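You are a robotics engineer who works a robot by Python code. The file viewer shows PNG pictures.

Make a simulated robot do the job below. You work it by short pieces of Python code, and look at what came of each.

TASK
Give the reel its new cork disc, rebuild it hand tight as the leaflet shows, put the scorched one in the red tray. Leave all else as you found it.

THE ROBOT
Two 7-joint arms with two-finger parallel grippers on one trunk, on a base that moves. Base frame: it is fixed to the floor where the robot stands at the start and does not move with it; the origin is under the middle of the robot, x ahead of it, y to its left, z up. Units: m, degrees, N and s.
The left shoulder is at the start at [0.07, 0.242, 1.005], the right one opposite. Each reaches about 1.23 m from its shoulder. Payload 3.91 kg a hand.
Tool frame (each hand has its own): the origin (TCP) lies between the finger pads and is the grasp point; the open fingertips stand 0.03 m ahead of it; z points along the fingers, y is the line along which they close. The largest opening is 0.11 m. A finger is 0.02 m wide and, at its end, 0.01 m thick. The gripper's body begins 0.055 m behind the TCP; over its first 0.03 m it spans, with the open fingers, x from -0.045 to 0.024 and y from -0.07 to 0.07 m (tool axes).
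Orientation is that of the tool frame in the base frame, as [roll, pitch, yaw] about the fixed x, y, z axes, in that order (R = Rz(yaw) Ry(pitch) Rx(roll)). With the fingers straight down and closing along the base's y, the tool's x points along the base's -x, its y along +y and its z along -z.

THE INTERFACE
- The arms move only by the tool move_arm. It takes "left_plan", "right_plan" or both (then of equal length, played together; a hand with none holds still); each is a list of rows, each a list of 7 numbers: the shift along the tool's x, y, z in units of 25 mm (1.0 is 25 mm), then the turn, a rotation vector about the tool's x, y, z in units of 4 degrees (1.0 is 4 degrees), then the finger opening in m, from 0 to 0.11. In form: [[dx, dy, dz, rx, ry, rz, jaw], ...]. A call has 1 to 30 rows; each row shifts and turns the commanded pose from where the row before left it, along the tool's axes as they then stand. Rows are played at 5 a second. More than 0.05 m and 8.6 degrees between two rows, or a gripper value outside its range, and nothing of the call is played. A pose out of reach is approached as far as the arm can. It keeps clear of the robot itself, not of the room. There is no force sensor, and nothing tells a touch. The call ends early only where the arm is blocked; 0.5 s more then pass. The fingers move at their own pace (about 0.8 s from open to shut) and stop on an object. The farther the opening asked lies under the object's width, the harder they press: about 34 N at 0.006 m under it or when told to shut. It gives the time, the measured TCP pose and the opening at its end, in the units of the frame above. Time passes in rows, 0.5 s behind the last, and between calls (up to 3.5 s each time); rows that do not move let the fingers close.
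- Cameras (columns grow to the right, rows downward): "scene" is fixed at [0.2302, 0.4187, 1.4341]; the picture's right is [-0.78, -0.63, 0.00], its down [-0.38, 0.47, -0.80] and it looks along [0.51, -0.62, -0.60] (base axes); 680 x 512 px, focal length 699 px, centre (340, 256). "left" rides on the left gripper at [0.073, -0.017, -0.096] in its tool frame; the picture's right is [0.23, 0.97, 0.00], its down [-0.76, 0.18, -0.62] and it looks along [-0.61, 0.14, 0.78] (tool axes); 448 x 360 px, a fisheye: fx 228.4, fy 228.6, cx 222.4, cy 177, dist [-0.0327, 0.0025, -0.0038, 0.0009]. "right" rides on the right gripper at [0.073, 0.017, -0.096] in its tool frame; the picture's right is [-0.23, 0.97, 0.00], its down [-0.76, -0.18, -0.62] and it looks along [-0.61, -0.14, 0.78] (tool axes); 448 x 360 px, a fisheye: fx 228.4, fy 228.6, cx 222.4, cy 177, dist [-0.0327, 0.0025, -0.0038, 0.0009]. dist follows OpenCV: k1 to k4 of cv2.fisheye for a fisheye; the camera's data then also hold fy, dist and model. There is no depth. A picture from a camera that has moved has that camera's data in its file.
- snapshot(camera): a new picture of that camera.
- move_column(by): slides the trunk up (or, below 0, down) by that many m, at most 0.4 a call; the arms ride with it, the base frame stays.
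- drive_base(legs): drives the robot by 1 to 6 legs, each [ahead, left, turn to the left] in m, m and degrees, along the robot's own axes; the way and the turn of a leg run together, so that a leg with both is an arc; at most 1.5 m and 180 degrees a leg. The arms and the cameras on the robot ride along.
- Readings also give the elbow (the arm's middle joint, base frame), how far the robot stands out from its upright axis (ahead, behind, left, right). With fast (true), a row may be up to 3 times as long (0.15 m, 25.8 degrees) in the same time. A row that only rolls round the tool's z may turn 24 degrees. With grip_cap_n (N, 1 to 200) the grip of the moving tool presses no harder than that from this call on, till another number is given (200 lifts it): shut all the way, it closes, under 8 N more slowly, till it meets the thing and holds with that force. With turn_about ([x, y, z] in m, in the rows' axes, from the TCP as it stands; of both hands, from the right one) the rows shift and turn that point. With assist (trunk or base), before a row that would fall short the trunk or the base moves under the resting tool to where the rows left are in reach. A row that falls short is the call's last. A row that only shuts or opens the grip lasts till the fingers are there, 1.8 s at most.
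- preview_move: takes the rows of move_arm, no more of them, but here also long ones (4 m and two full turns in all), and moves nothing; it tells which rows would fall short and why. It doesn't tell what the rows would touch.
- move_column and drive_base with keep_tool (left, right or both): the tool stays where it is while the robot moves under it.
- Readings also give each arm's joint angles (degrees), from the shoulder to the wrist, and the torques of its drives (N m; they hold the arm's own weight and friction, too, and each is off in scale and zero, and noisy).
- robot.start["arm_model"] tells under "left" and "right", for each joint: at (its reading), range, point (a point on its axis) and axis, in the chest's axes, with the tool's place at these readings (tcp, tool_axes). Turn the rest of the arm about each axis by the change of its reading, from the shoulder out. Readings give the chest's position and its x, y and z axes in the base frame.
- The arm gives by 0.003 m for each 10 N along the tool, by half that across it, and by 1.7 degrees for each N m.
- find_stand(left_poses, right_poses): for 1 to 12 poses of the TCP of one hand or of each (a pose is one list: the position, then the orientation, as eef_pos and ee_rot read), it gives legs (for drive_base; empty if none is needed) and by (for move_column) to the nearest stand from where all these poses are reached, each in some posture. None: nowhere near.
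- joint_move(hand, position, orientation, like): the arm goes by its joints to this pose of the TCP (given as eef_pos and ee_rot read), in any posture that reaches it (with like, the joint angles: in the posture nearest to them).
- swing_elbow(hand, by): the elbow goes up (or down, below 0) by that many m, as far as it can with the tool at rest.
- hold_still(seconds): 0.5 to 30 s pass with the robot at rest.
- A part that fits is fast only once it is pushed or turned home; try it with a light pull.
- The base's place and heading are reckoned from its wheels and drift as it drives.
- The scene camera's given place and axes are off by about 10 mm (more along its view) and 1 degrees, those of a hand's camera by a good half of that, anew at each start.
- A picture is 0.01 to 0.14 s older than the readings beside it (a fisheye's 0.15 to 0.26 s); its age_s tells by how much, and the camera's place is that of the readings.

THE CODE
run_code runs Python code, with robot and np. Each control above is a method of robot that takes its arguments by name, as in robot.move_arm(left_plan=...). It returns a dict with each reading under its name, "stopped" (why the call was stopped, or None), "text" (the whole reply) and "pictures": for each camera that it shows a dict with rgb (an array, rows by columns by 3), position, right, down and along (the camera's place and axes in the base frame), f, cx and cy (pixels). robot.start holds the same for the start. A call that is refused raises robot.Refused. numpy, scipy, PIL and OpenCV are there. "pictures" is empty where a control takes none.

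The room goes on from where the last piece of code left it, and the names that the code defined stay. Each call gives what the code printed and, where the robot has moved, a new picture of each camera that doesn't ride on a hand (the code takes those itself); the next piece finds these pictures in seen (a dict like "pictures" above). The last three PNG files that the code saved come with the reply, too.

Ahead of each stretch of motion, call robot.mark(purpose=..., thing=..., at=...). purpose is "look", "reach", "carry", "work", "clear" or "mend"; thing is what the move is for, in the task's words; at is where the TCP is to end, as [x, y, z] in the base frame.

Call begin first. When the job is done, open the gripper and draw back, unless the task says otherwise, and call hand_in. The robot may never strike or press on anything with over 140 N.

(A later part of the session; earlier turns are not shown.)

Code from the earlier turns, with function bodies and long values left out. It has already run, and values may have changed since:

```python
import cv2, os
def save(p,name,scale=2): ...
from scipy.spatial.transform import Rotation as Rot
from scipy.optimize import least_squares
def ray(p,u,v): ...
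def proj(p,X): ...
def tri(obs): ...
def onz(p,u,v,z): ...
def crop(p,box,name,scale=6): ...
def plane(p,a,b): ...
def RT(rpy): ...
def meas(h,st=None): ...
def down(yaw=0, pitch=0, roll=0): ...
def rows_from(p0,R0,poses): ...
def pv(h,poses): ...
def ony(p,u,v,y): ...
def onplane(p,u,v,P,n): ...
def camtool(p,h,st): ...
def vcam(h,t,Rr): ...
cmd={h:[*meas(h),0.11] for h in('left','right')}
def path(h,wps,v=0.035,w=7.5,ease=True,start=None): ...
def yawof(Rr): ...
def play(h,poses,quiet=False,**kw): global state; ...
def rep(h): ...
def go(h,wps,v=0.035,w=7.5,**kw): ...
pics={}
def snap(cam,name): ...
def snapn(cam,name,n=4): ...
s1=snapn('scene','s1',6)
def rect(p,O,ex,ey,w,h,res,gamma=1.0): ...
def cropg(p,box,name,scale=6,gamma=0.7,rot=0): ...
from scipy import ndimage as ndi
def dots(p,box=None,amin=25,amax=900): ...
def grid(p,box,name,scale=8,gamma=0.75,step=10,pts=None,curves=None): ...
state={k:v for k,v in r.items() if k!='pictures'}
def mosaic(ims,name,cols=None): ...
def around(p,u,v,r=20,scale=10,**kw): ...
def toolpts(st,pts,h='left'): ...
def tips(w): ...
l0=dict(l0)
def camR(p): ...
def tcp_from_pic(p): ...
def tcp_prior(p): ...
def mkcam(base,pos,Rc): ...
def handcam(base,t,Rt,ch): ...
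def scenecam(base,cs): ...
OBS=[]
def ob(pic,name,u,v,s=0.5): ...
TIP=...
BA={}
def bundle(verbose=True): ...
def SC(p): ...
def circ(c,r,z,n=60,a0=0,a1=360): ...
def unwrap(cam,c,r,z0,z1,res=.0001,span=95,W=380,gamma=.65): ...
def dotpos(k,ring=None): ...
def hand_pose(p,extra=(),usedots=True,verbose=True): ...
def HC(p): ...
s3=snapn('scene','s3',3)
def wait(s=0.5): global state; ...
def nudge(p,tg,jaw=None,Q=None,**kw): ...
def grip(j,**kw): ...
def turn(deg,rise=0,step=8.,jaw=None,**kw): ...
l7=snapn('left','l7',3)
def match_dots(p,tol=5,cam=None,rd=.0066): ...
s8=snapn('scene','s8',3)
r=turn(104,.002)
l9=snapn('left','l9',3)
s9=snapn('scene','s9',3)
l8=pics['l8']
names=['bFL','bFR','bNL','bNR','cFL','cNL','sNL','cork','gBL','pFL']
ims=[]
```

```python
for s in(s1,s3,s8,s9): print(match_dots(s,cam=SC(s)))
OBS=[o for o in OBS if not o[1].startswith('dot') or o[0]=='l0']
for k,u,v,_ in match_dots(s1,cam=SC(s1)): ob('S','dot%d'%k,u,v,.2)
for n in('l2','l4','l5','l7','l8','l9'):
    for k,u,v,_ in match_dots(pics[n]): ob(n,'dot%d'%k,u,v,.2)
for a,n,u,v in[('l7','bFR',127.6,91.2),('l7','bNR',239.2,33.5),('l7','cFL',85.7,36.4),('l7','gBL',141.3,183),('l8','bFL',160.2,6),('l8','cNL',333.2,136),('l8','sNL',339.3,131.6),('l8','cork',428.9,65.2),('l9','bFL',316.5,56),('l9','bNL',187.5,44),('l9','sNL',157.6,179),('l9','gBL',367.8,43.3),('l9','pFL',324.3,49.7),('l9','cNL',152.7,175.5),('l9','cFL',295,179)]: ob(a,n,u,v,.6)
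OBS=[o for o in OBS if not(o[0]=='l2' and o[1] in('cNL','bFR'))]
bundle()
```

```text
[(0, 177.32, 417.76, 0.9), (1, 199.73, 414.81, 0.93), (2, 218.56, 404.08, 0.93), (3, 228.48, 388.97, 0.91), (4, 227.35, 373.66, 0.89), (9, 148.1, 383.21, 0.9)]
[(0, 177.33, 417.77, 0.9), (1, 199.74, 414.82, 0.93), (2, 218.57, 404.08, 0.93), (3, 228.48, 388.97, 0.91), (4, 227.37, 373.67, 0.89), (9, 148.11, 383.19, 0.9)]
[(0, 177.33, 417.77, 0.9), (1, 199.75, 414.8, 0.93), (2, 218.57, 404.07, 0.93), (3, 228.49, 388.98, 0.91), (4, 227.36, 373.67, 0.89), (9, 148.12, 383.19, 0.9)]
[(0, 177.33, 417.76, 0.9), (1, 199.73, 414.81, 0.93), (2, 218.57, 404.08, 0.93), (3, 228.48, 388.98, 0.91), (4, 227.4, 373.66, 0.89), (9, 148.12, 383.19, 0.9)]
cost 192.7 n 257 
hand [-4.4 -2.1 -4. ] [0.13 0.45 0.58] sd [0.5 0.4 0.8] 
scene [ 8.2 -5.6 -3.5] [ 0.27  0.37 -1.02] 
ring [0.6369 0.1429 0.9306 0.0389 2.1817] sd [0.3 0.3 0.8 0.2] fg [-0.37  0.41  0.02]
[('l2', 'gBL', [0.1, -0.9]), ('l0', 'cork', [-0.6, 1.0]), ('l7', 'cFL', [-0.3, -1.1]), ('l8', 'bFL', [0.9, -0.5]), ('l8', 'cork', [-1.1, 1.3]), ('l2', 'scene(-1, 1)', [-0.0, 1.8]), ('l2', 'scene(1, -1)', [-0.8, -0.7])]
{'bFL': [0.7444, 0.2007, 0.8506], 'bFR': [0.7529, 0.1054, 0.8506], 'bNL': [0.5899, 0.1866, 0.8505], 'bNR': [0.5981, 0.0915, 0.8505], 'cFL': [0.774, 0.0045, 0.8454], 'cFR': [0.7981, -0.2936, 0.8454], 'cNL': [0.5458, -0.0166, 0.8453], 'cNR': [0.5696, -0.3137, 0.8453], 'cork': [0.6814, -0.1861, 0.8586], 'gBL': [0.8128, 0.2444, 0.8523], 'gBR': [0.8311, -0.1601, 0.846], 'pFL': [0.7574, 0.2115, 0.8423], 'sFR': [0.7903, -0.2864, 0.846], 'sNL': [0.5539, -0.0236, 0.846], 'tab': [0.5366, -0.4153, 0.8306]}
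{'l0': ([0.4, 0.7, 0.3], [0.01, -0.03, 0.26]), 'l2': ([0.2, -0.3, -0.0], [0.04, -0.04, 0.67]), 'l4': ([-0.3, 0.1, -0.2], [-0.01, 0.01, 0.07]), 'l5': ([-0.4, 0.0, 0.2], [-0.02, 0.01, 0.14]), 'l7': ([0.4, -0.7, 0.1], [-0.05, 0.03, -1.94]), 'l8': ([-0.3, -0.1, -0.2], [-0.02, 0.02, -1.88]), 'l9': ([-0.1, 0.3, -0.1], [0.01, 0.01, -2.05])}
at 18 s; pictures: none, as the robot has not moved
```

```python
import inspect
def bundle(verbose=True):
    hp=sorted({o[0] for o in OBS if o[0]!='S'}|{t[0] for t in TIP});pn=sorted({o[1] for o in OBS if not o[1].startswith('dot')})
    pri={n:tcp_prior(pics[n]) for n in hp}
    P0=[]
    for n in pn:
        o=[(s1 if a=='S' else pics[a],u,v) for a,b,u,v,s in OBS if b==n]
        P0.append(BA['pts'][n] if n in BA.get('pts',{}) else tri(o)[0] if len(o)>1 else onz(*o[0],.84))
    x0=np.r_[BA['ch'],BA['cs'],BA['ring'],0,0,0,np.zeros(6*len(hp)),np.ravel(P0)]
    def unpack(x):
        ch,cs,ring,fg=x[:6],x[6:12],x[12:17],x[17:20];d=x[20:20+6*len(hp)].reshape(-1,6);P=dict(zip(pn,x[20+6*len(hp):].reshape(-1,3)))
        for k in range(12): P['dot%d'%k]=dotpos(k,ring)
        T={n:(pri[n][0]+d[i,:3],Rot.from_rotvec(d[i,3:])*pri[n][1]) for i,n in enumerate(hp)}
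        C={n:handcam(pics[n],*T[n],ch) for n in hp};C['S']=scenecam(s1,cs)
        return ch,cs,ring,fg,d,P,T,C
    def res(x,det=False):
        ch,cs,ring,fg,d,P,T,C=unpack(x);r=[];D=[]
        for a,b,u,v,s in OBS:
            e=proj(C[a],P[b])-[u,v];r+=list(e/s);D.append((a,b,e.round(1)))
        for a,cam,w,sx,sy,u,v in TIP:
            X=T[a][0]+T[a][1].apply([sx*(.01+fg[0]),sy*(w/2+fg[1]),.03+fg[2]]);e=proj(C[a if cam=='hand' else 'S'],X)-[u,v];r+=list(e/.6);D.append((a,cam+str((sx,sy)),e.round(1)))
        r+=list(ch[:3]/.004)+list(ch[3:]/.01)+list(cs[:3]/.01)+list(cs[3:]/.017)+list(fg/[.0005,.0005,.0003])
        r+=list((d/[.0007,.0007,.0007,.002,.002,.02]).ravel())
        for grp in(['bFL','bNR','bNL','bFR'],['cFL','cFR','cNR','cNL'],['sFR','sNL']):
            z=np.array([P[g][2] for g in grp]);r+=list((z-z.mean())/.0002)
        return D if det else np.array(r)
    sol=least_squares(res,x0,x_scale=1e-3,loss='soft_l1',f_scale=2)
    ch,cs,ring,fg,d,P,T,C=unpack(sol.x);sd=np.sqrt(np.diag(np.linalg.pinv(sol.jac.T@sol.jac)))
    BA.update(ch=ch,cs=cs,ring=ring,fg=fg,pts=P,T=T,C=C,d=dict(zip(hp,d)))
    for n in hp: pics[n]['T']=T[n]
    print('cost',round(sol.cost,1),'n',len(sol.fun),'\nhand',(ch[:3]*1e3).round(1),np.degrees(ch[3:]).round(2),'sd',(sd[:3]*1e3).round(1),'\nscene',(cs[:3]*1e3).round(1),np.degrees(cs[3:]).round(2),'\nring',ring.round(4),'sd',(sd[12:16]*1e3).round(1),'fg',(fg*1e3).round(2))
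    if verbose:
        print([(a,b,e.tolist()) for a,b,e in res(sol.x,True) if np.abs(e).max()>.75])
        print({n:P[n].round(4).tolist() for n in pn}); print({n:((d[i,:3]*1e3).round(1).tolist(),np.degrees(d[i,3:]).round(2).tolist()) for i,n in enumerate(hp)})
        print({n:T[n][0].round(4).tolist() for n in hp})
bundle()
def hand_pose(p,extra=(),usedots=True,verbose=True):
    t0,R0=tcp_prior(p);o=[(dotpos(k),u,v,.2) for k,u,v,_ in(match_dots(p) if usedots else [])]+list(extra)
    def f(x):
        c=handcam(p,t0+x[:3],Rot.from_rotvec(x[3:])*R0,BA['ch'])
        return np.r_[np.ravel([(proj(c,X)-[u,v])/s for X,u,v,s in o]),x[:3]/.0008,x[3:]/[.002,.002,.02]]
    s=least_squares(f,np.zeros(6),x_scale=1e-3,loss='soft_l1',f_scale=2);t=t0+s.x[:3];Rt=Rot.from_rotvec(s.x[3:])*R0
    if verbose: print('pose',t.round(4),'tilt',np.degrees(Rt.apply([0,0,1])[:2]).round(2),'yaw',round(yawof(Rt),1),'vs prior',(s.x[:3]*1e3).round(1),'n',len(o),'cost',round(s.cost,1),'off',((t-cmd['left'][0])*1e3).round(1))
    p['T']=(t,Rt);return t,Rt
```

```text
cost 30.2 n 257 
hand [-4.5 -2.  -4. ] [0.18 0.41 0.54] sd [0.5 0.4 0.8] 
scene [ 8.3 -4.3 -5.3] [ 0.41  0.47 -0.87] 
ring [0.6369 0.1428 0.9306 0.0389 2.1761] sd [0.3 0.3 0.8 0.2] fg [-0.37  0.39  0.02]
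[('l8', 'cNL', [1.0, 0.1]), ('l2', 'scene(1, 1)', [-0.8, -0.4]), ('l2', 'scene(-1, 1)', [-0.2, 1.8]), ('l2', 'scene(1, -1)', [-0.9, -0.8])]
{'bFL': [0.7448, 0.2, 0.8508], 'bFR': [0.7525, 0.1045, 0.8508], 'bNL': [0.5901, 0.1867, 0.8508], 'bNR': [0.598, 0.0916, 0.8508], 'cFL': [0.7729, 0.0043, 0.8465], 'cFR': [0.797, -0.2936, 0.8465], 'cNL': [0.5448, -0.0152, 0.8465], 'cNR': [0.5684, -0.3124, 0.8465], 'cork': [0.6797, -0.185, 0.8606], 'gBL': [0.8143, 0.2432, 0.8515], 'gBR': [0.8303, -0.1604, 0.8468], 'pFL': [0.7575, 0.2108, 0.8428], 'sFR': [0.7889, -0.286, 0.8475], 'sNL': [0.553, -0.0221, 0.8475], 'tab': [0.5363, -0.4172, 0.8293]}
{'l0': ([0.4, 0.5, 0.3], [0.0, -0.01, 0.23]), 'l2': ([0.2, -0.3, -0.1], [0.06, -0.11, 0.64]), 'l4': ([-0.2, 0.3, -0.2], [0.01, 0.0, 0.34]), 'l5': ([-0.4, 0.2, 0.2], [0.0, 0.02, 0.38]), 'l7': ([0.4, -0.8, 0.0], [-0.07, -0.0, -2.54]), 'l8': ([-0.3, -0.0, -0.2], [-0.01, 0.03, -2.6]), 'l9': ([-0.1, 0.1, -0.0], [0.01, 0.02, -2.59])}
{'l0': [0.7414, 0.0639, 1.0323], 'l2': [0.6371, 0.1502, 1.0668], 'l4': [0.6339, 0.1415, 1.021], 'l5': [0.6365, 0.1433, 1.0225], 'l7': [0.6373, 0.1429, 1.0225], 'l8': [0.6368, 0.1429, 1.023], 'l9': [0.637, 0.1425, 1.0233]}
at 18 s; pictures: none, as the robot has not moved
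```

```python
AX=BA['ring'][:2].copy()
YAW=-45+312  # unwrapped commanded yaw
def spin_rows(p,y0,y1,j,step=22.):
    n=int(np.ceil(abs(y1-y0)/step))+1;wt=np.ones(n);wt[0]=wt[-1]=.5;s=np.cumsum(wt)/wt.sum()
    return [(p,down(y0+(y1-y0)*a),j) for a in s]
p=cmd['left'][0]+[0,0,-.0025]
ps=[(p,down(YAW),.036)]+spin_rows(p,YAW,-50,.036,23)
YAW=-50
play('left',ps)
l10=snapn('left','l10',2);hand_pose(l10)
```

```text
left t 21.6 pos [0.6373 0.1426 1.0218] err mm [-1.5  1.7 -0.2] rot err [-0.05  0.22  0.  ] yaw -50.0 grip 0.0355 
   q [101.4, 45.3, -78.7, 117.0, -73.8, 103.2, -155.5] tau [39.99, -5.49, 18.02, -2.44, 0.39, -0.11, -0.12]
pose [0.6379 0.1433 1.0214] tilt [-0.2  0. ] yaw -48.7 vs prior [ 0.2  0.4 -0.3] n 4 cost 1.0 off [-0.8  2.3 -0.6]
at 22 s; pictures: scene
```

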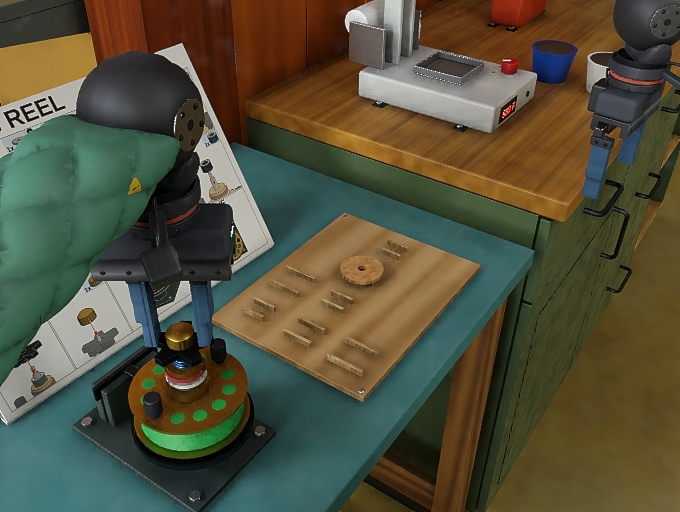

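```python
p=cmd['left'][0]+[-.0008,-.0004,.0015]
ps=[(p,down(YAW),.033),(p,down(YAW),0.)]
p2=p+[0,0,.002]
ps+=[(p2,down(YAW+6),0.)]+spin_rows(p2,YAW+6,272,0.,18)
YAW=272
p3=p2+[0,0,.002]
ps+=[(p3,down(YAW),0.)]
play('left',ps)
l11=snapn('left','l11',2);s11=snapn('scene','s11',3);hand_pose(l11)
mosaic([grid(l11,(150,40,290,180),None,5,.6),grid(s11,(140,300,220,380),None,9,.6,step=5)],'b.png')
```

```text
left t 26.9 pos [0.6368 0.1418 1.0229] err mm [-1.2  1.3 -4.6] rot err [0.3  0.11 0.3 ] yaw -87.7 grip 0.0237 
   q [128.7, 43.2, -111.5, 117.1, -63.0, 84.0, 159.2] tau [40.73, -13.58, 22.21, -7.44, 0.69, -1.44, 0.0]
pose [0.6369 0.1418 1.0241] tilt [-0.09  0.3 ] yaw -87.6 vs prior [0.5 0.1 0.9] n 5 cost 1.0 off [-1.1  1.2 -3.4]
at 27 s; pictures: scene, b.png
```

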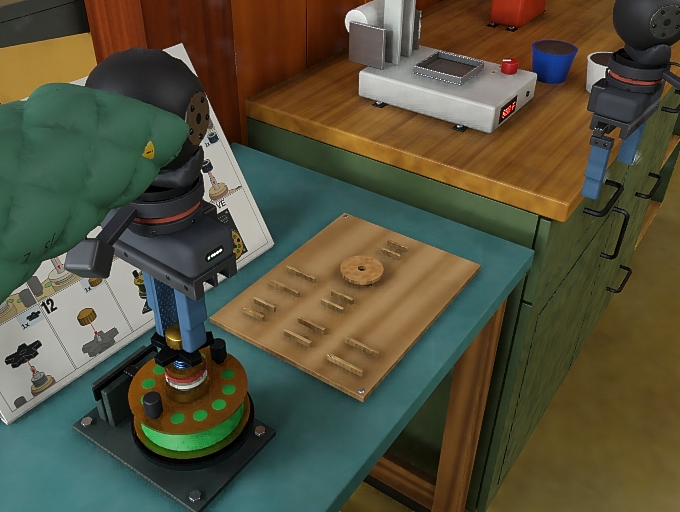

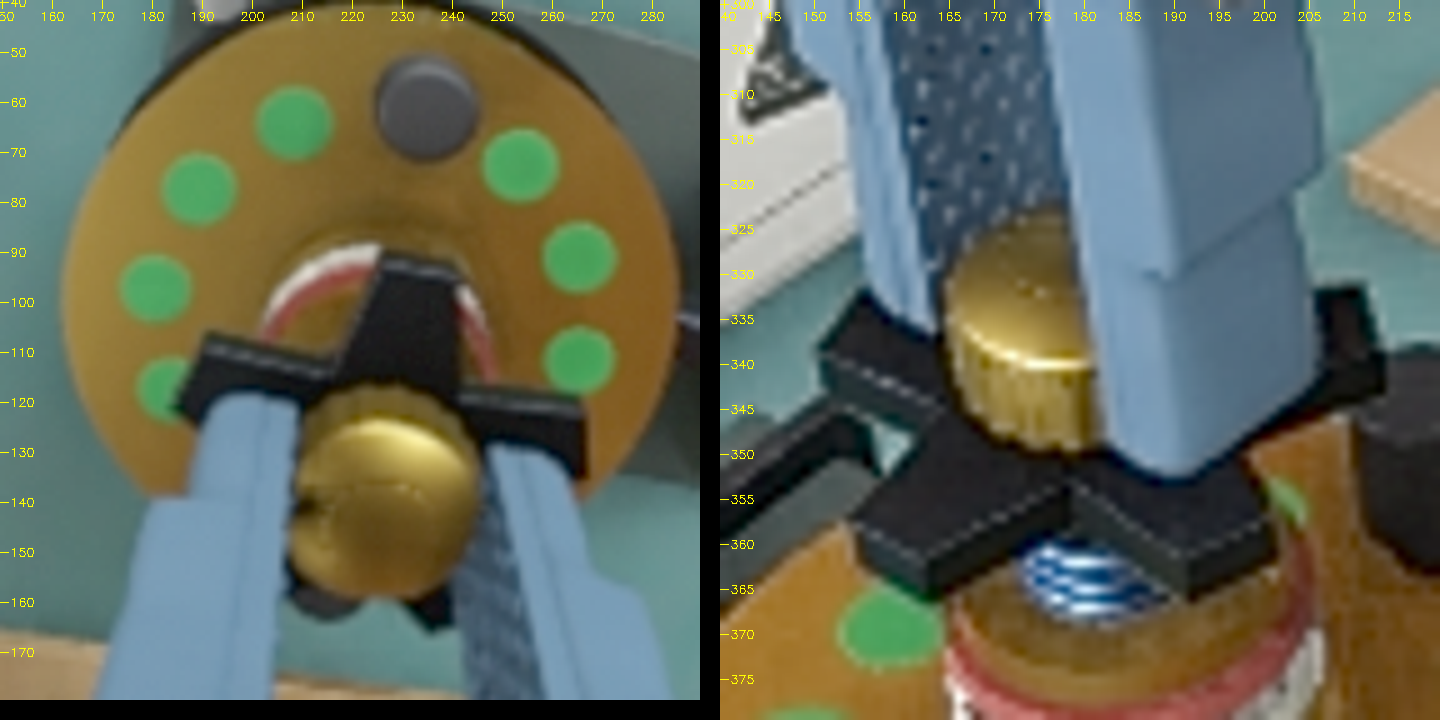

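```python
def stroke_off(pgrip,jopen,y_to=272,y_from=-50,pull=(.002,.002),step=18):
    global YAW
    ps=[(pgrip,down(YAW),jopen)]+spin_rows(pgrip,YAW,y_from,jopen,23);YAW=y_from
    ps+=[(pgrip,down(YAW),0.)]
    play('left',ps)
    p2=pgrip+[0,0,pull[0]]
    ps=[(p2,down(YAW+6),0.)]+spin_rows(p2,YAW+6,y_to,0.,step);YAW=y_to
    ps+=[(p2+[0,0,pull[1]],down(YAW),0.)]
    return play('left',ps)
pg=cmd['left'][0]+[0,0,-.0032]
stroke_off(pg,.036)
l12=snapn('left','l12',2);s12=snapn('scene','s12',3);hand_pose(l12)
mosaic([grid(l12,(150,40,290,180),None,5,.6),grid(s12,(140,300,220,380),None,9,.6,step=5)],'b.png')
```

```text
left t 31.0 pos [0.6371 0.1423 1.0247] err mm [-0.9  1.8  0.4] rot err [ 0.14 -0.01 -0.1 ] yaw -50.1 grip 0.0241 
   q [101.5, 45.2, -78.6, 117.2, -73.8, 103.3, -155.4] tau [40.45, -6.58, 17.8, -0.94, 0.9, -0.11, -0.04]
left t 35.4 pos [0.6366 0.1423 1.0253] err mm [-1.4  1.8 -3. ] rot err [0.2  0.01 0.4 ] yaw -87.6 grip 0.0239 
   q [128.7, 43.4, -111.4, 117.2, -63.1, 84.0, 159.5] tau [42.55, -12.15, 22.68, -7.49, 0.95, -0.56, -0.04]
pose [0.6369 0.1427 1.0248] tilt [0.02 0.27] yaw -88.9 vs prior [ 0.9  0.7 -0. ] n 5 cost 1.7 off [-1.1  2.2 -3.5]
at 35 s; pictures: scene, b.png
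```

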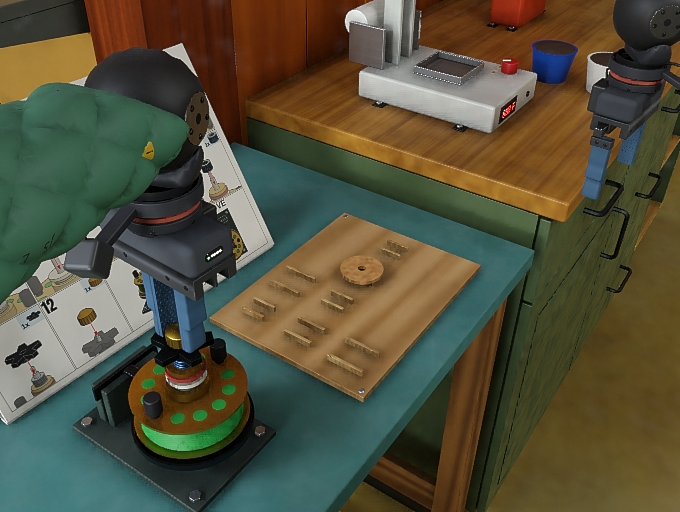

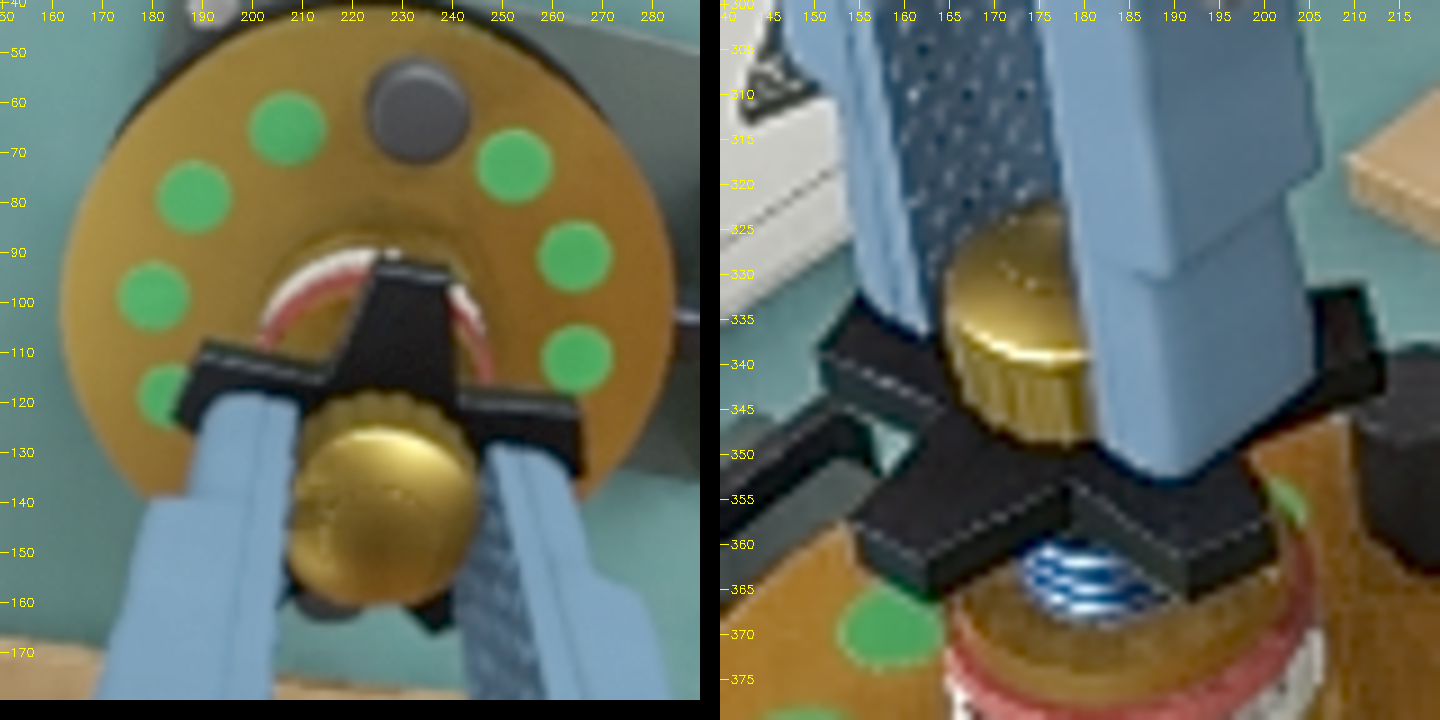

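```python
pg=cmd['left'][0]+[0,0,-.0032]
stroke_off(pg,.036)
l13=snapn('left','l13',2);s13=snapn('scene','s13',3);hand_pose(l13)
mosaic([grid(l13,(150,40,290,180),None,5,.6),grid(s13,(140,300,220,380),None,9,.6,step=5)],'b.png')
```

```text
left t 39.5 pos [0.6383 0.1419 1.0255] err mm [0.3 1.4 0.4] rot err [ 0.27 -0.16  0.4 ] yaw -49.6 grip 0.0241 
   q [101.7, 45.1, -78.5, 117.1, -73.9, 103.5, -154.8] tau [40.91, -7.23, 18.03, -0.44, 1.36, -0.2, -0.05]
left t 44.0 pos [0.6374 0.1429 1.026 ] err mm [-0.6  2.4 -3.1] rot err [-0.01  0.3   0.1 ] yaw -87.9 grip 0.0242 
   q [128.6, 43.4, -111.2, 116.9, -62.7, 84.0, 159.0] tau [40.72, -12.5, 20.76, -9.4, -0.2, -0.78, -0.01]
pose [0.6371 0.1421 1.0258] tilt [-0.28 -0.02] yaw -88.0 vs prior [-0.7 -0.1 -0.2] n 5 cost 0.7 off [-0.9  1.6 -3.3]
at 44 s; pictures: scene, b.png
```

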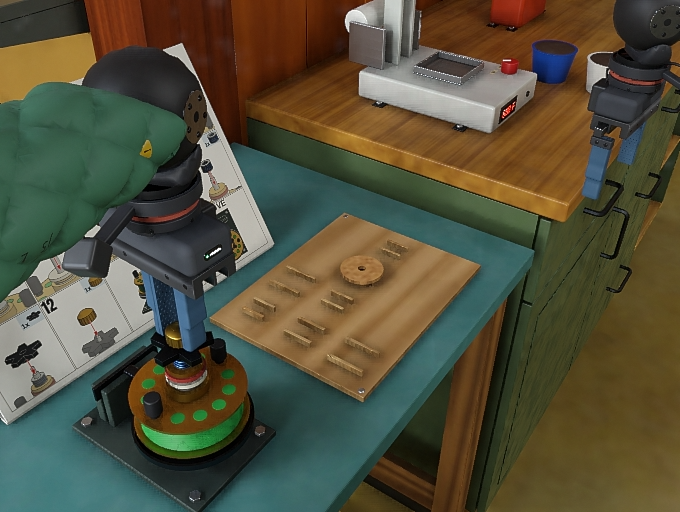

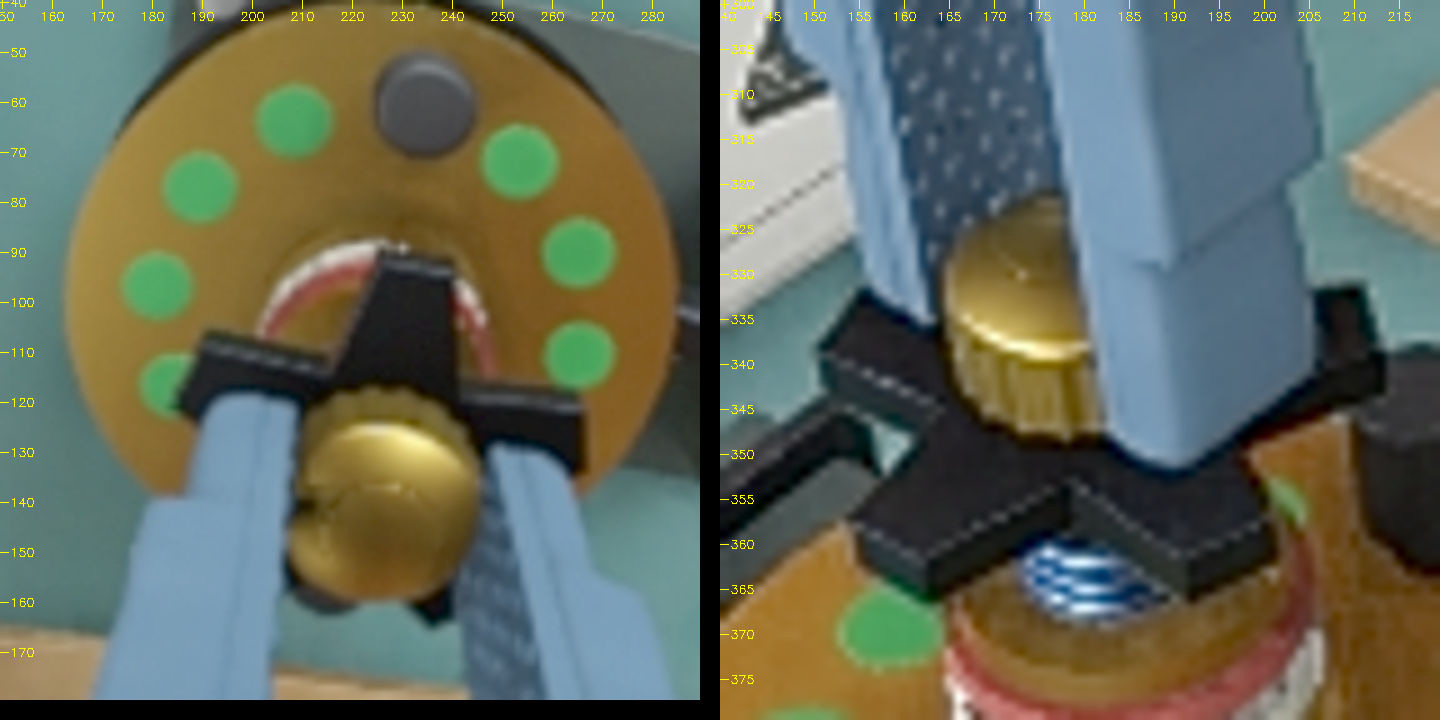

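```python
pg=cmd['left'][0]+[-.0008,0.0003,-.0032]
stroke_off(pg,.036)
l14=snapn('left','l14',2);s14=snapn('scene','s14',3);hand_pose(l14)
mosaic([grid(l14,(150,40,290,180),None,5,.6),grid(s14,(140,300,220,380),None,9,.6,step=5)],'b.png')
```

```text
left t 48.2 pos [0.637  0.1437 1.0257] err mm [-0.2  2.9 -0.2] rot err [-0.29 -0.12 -0.  ] yaw -50.0 grip 0.0245 
   q [101.0, 45.4, -77.9, 117.3, -74.0, 103.3, -155.3] tau [39.86, -6.2, 18.28, -1.41, 1.01, -0.44, -0.1]
left t 53.5 pos [0.6377 0.142  1.0301] err mm [0.5 1.2 0.2] rot err [-0.   0.   0.5] yaw -87.5 grip 0.0244 
   q [129.1, 43.4, -111.4, 116.8, -62.6, 84.1, 159.2] tau [37.47, -11.57, 17.47, -6.24, 0.43, 0.03, -0.04]
pose [0.6374 0.1425 1.0296] tilt [-0.05 -0.01] yaw -87.2 vs prior [-0.4 -0.3 -0.7] n 5 cost 1.0 off [ 0.2  1.7 -0.3]
at 54 s; pictures: scene, b.png
```

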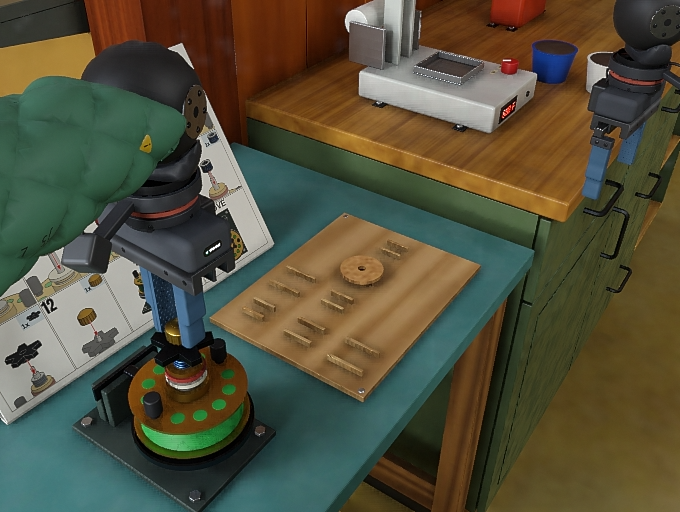

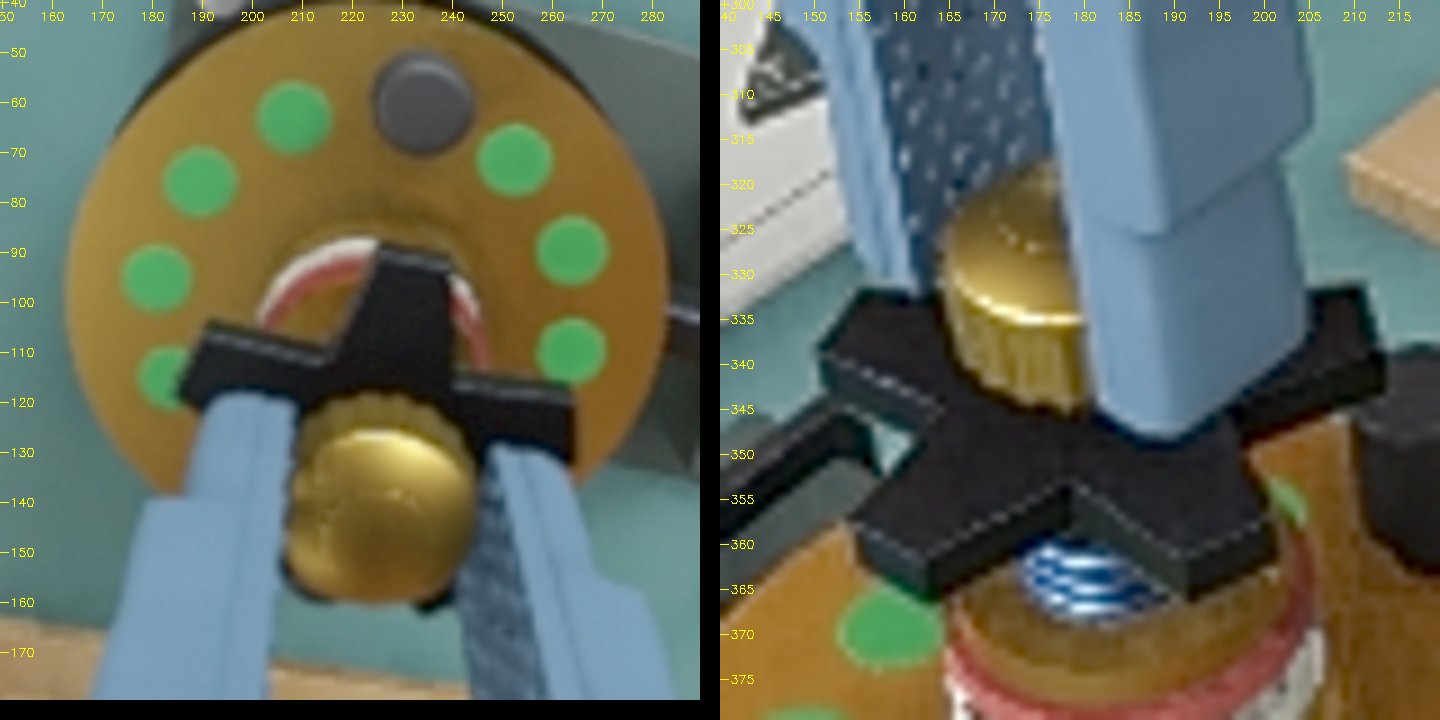

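```python
def topview(cam,x0,x1,y0,y1,z,res=.0004,gamma=.8,step=.02,marks=()):
    # picture: up = +x, left = +y
    xs=np.arange(x1,x0,-res);ys=np.arange(y1,y0,-res)
    X=np.stack(np.broadcast_arrays(xs[:,None],ys[None,:],z),-1)
    uv=proj(cam,X).astype(np.float32);im=cv2.remap(cam['rgb'],uv[...,0],uv[...,1],cv2.INTER_CUBIC);im=(255*(im/255.)**gamma).astype(np.uint8)
    for x in np.arange(np.ceil(x0/step)*step,x1,step):
        r=int(round((x1-x)/res));cv2.line(im,(0,r),(8,r),(0,255,255),1);cv2.putText(im,'%d'%round(x*1e3),(10,r+4),0,.4,(0,255,255),1)
    for y in np.arange(np.ceil(y0/step)*step,y1,step):
        c=int(round((y1-y)/res));cv2.line(im,(c,0),(c,8),(0,255,255),1);cv2.putText(im,'%d'%round(y*1e3),(c-14,20),0,.4,(0,255,255),1)
    for m in marks:
        c=(int(round((y1-m[1])/res)),int(round((x1-m[0])/res)));cv2.drawMarker(im,c,(255,0,255),cv2.MARKER_CROSS,9,1)
        if len(m)>2: cv2.circle(im,c,int(round(m[2]/res)),(255,0,255),1)
    return im
mosaic([topview(c,.53,.81,-.33,.02,.8545,.00045) for c in(SC(s1),HC(l0),HC(l8))],'a.png',2)
grid(s1,(230,230,420,390),'b.png',8,.9)
```

```text
at 54 s; pictures: a.png, b.png
```

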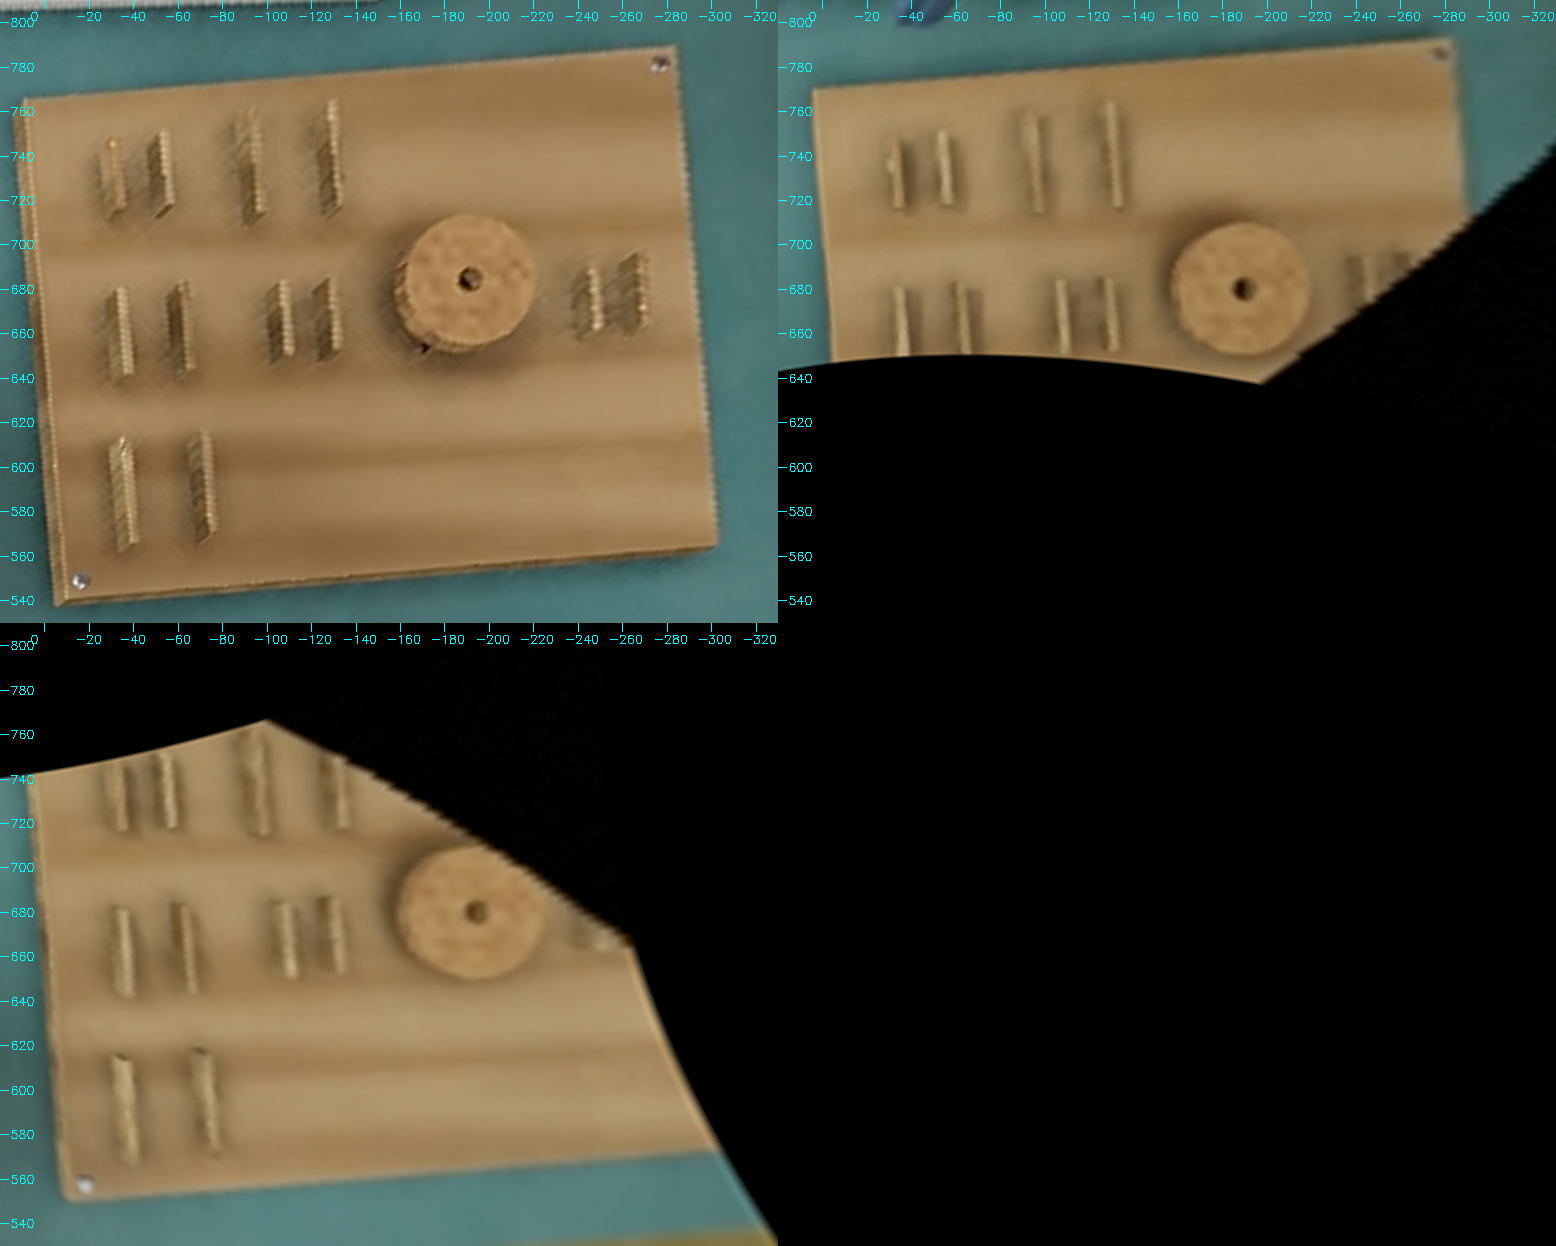

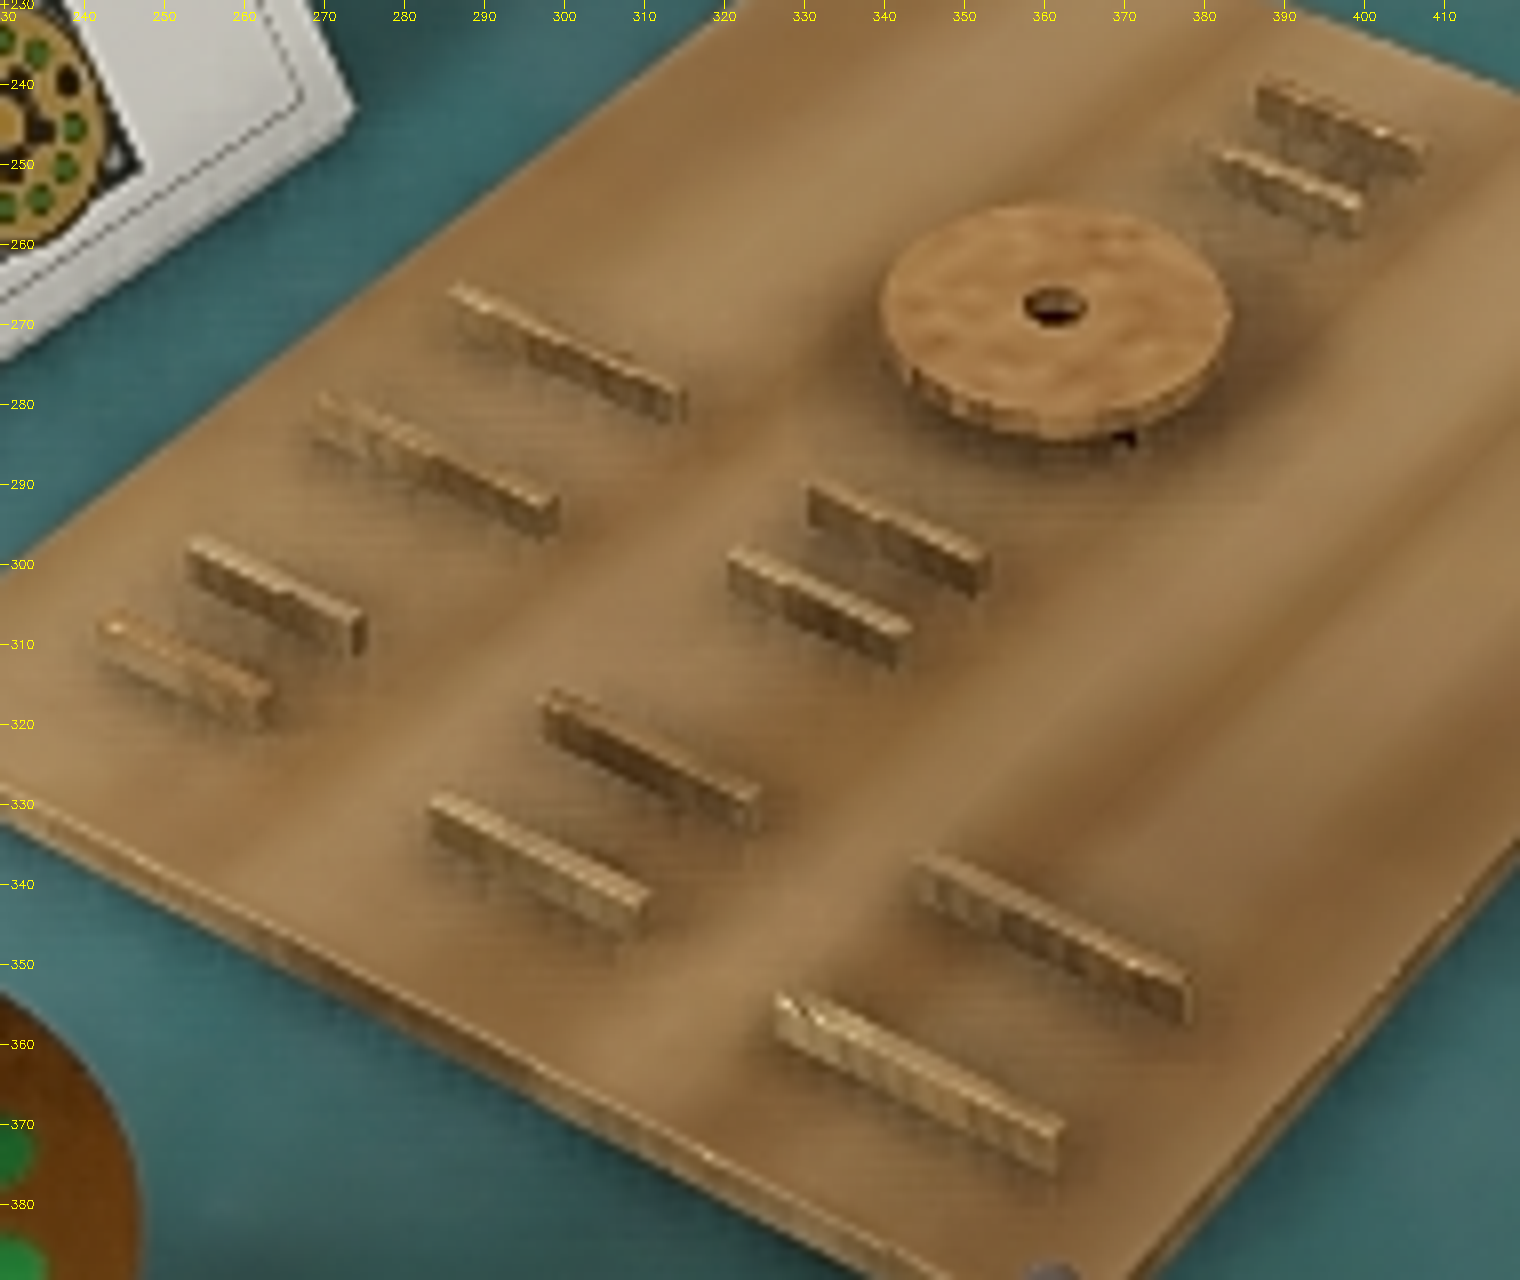

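```python
OFF=np.array([-.0003,.0017,0.])
def W(p,yaw,j): return (np.array(p,float)-OFF,down(yaw),j)
def run(wps,v=.035,w=8.,check=True,**kw):
    ps=path('left',wps,v,w)
    if check:
        for i in range(0,1):
            t=robot.preview_move(left_plan=rows_from(cmd['left'][0],cmd['left'][1],ps[:30]))['text']
            if 'every row' not in t: print('PREVIEW',t);return None
    return play('left',ps,**kw)
CAP=np.array([.602,-.135])
robot.mark(purpose='carry',thing='cap nut',at=[*CAP,.879])
c=cmd['left'][0]
r=run([(c+[0,0,.02],down(272),0.),W([.625,.05,1.04],248,0.),W([.607,-.09,.96],206,0.),W([*CAP,.90],184,0.),W([*CAP,.8785],184,0.)],v=[.012,.035,.035,.035,.01]);YAW=184
l15=snapn('left','l15',2);s15=snapn('scene','s15',3);hand_pose(l15,usedots=False)
cropg(l15,(0,0,448,240),'a.png',3,0.8)
mosaic([grid(s15,(150,305,215,370),None,10,.6,step=5),grid(s15,(340,275,420,355),None,9,.8,step=5)],'b.png')
```

```text
left t 57.1 pos [ 0.6053 -0.1346  0.8803] err mm [3.  2.1 1.8] rot err [ 0.01 -0.2   0.3 ] yaw -175.7 grip 0.0244 
   q [109.6, 16.2, -102.5, 111.1, -75.2, 77.1, 95.7] tau [41.87, -2.47, 16.43, -1.66, 0.95, -0.13, -0.1]
pose [ 0.6057 -0.1342  0.8801] tilt [0.3  0.06] yaw -175.6 vs prior [0. 0. 0.] n 0 cost 0.0 off [3.4 2.5 1.6]
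at 57 s; pictures: scene, a.png, b.png
```

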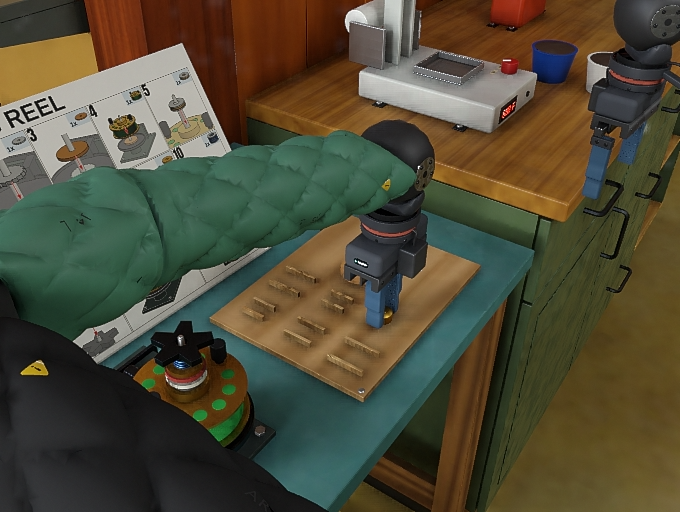

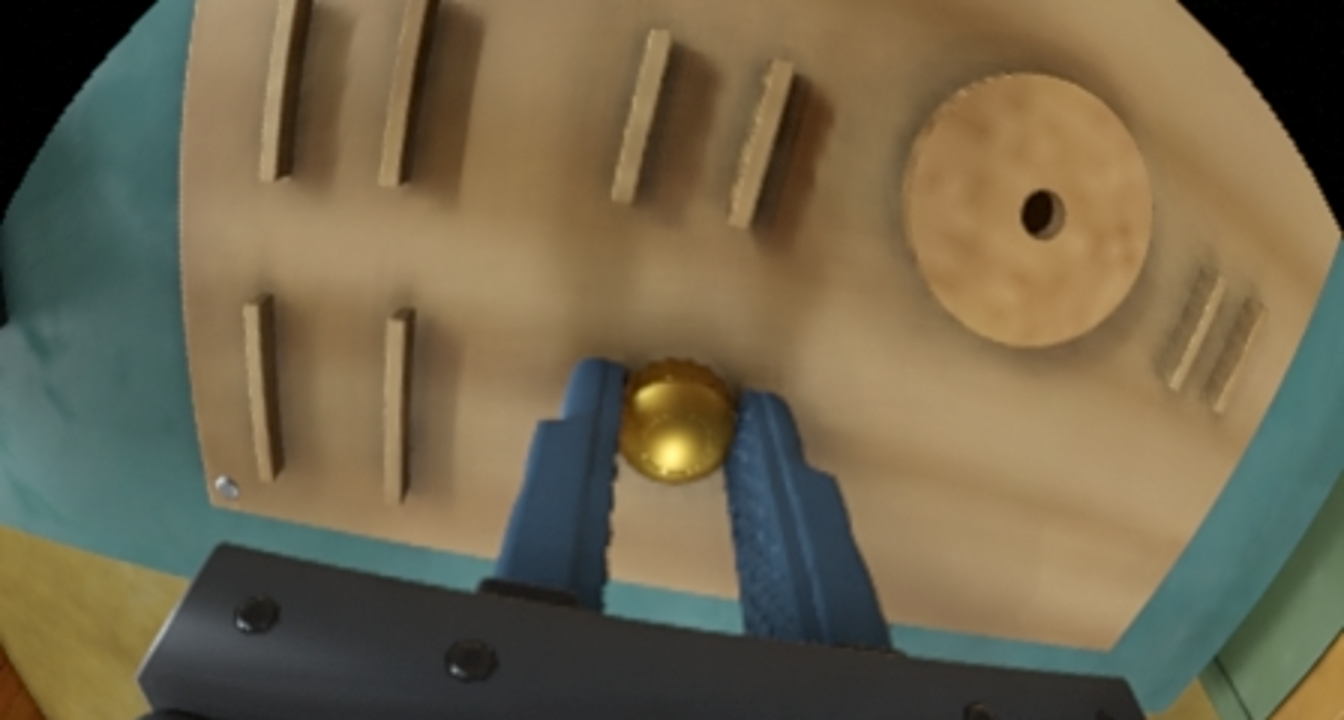

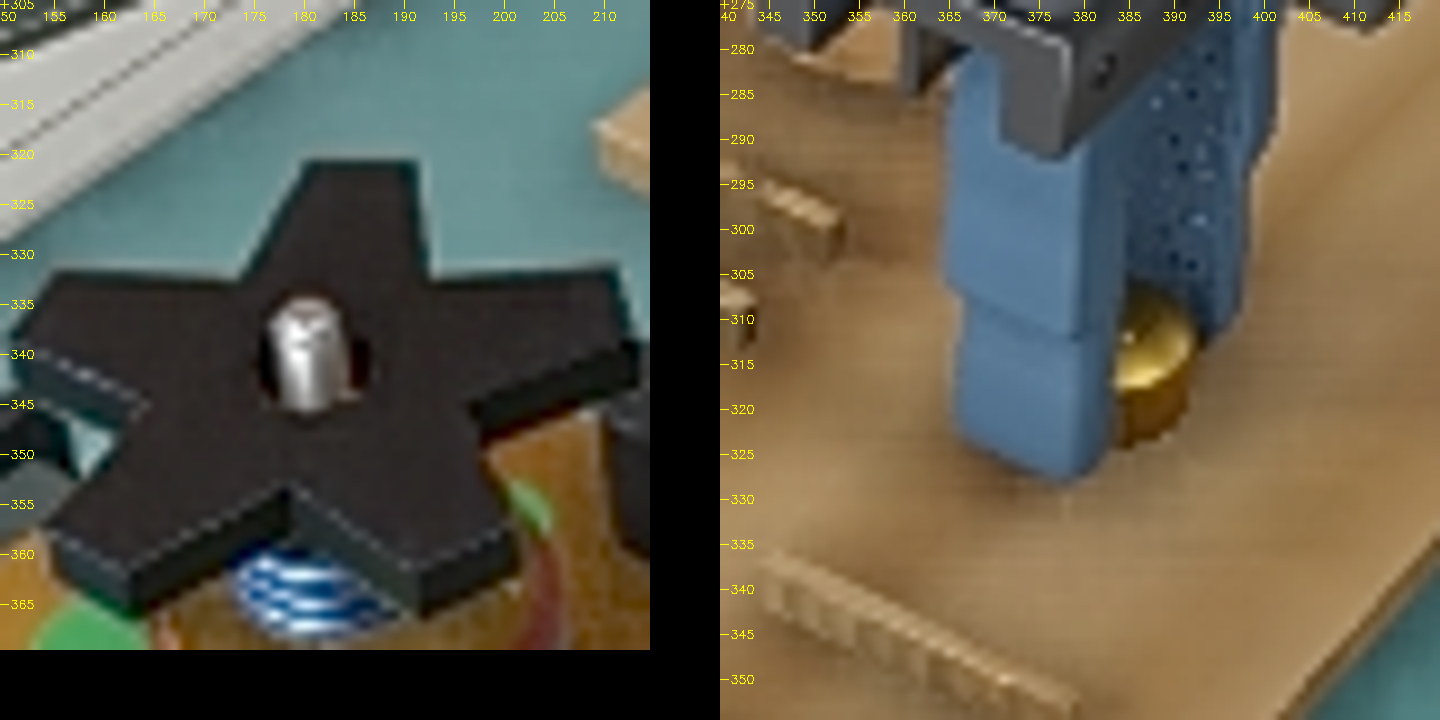

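```python
print(state['left_elbow'])
mosaic([grid(l15,(60,0,160,180),None,6,.9),grid(l15,(190,0,290,180),None,6,.9),grid(l15,(330,50,430,230),None,6,.9)],'a.png')
grid(l8,(325,0,448,140),'b.png',8,.9)
```

```text
[0.5705, 0.3575, 1.1728]
at 57 s; pictures: a.png, b.png
```

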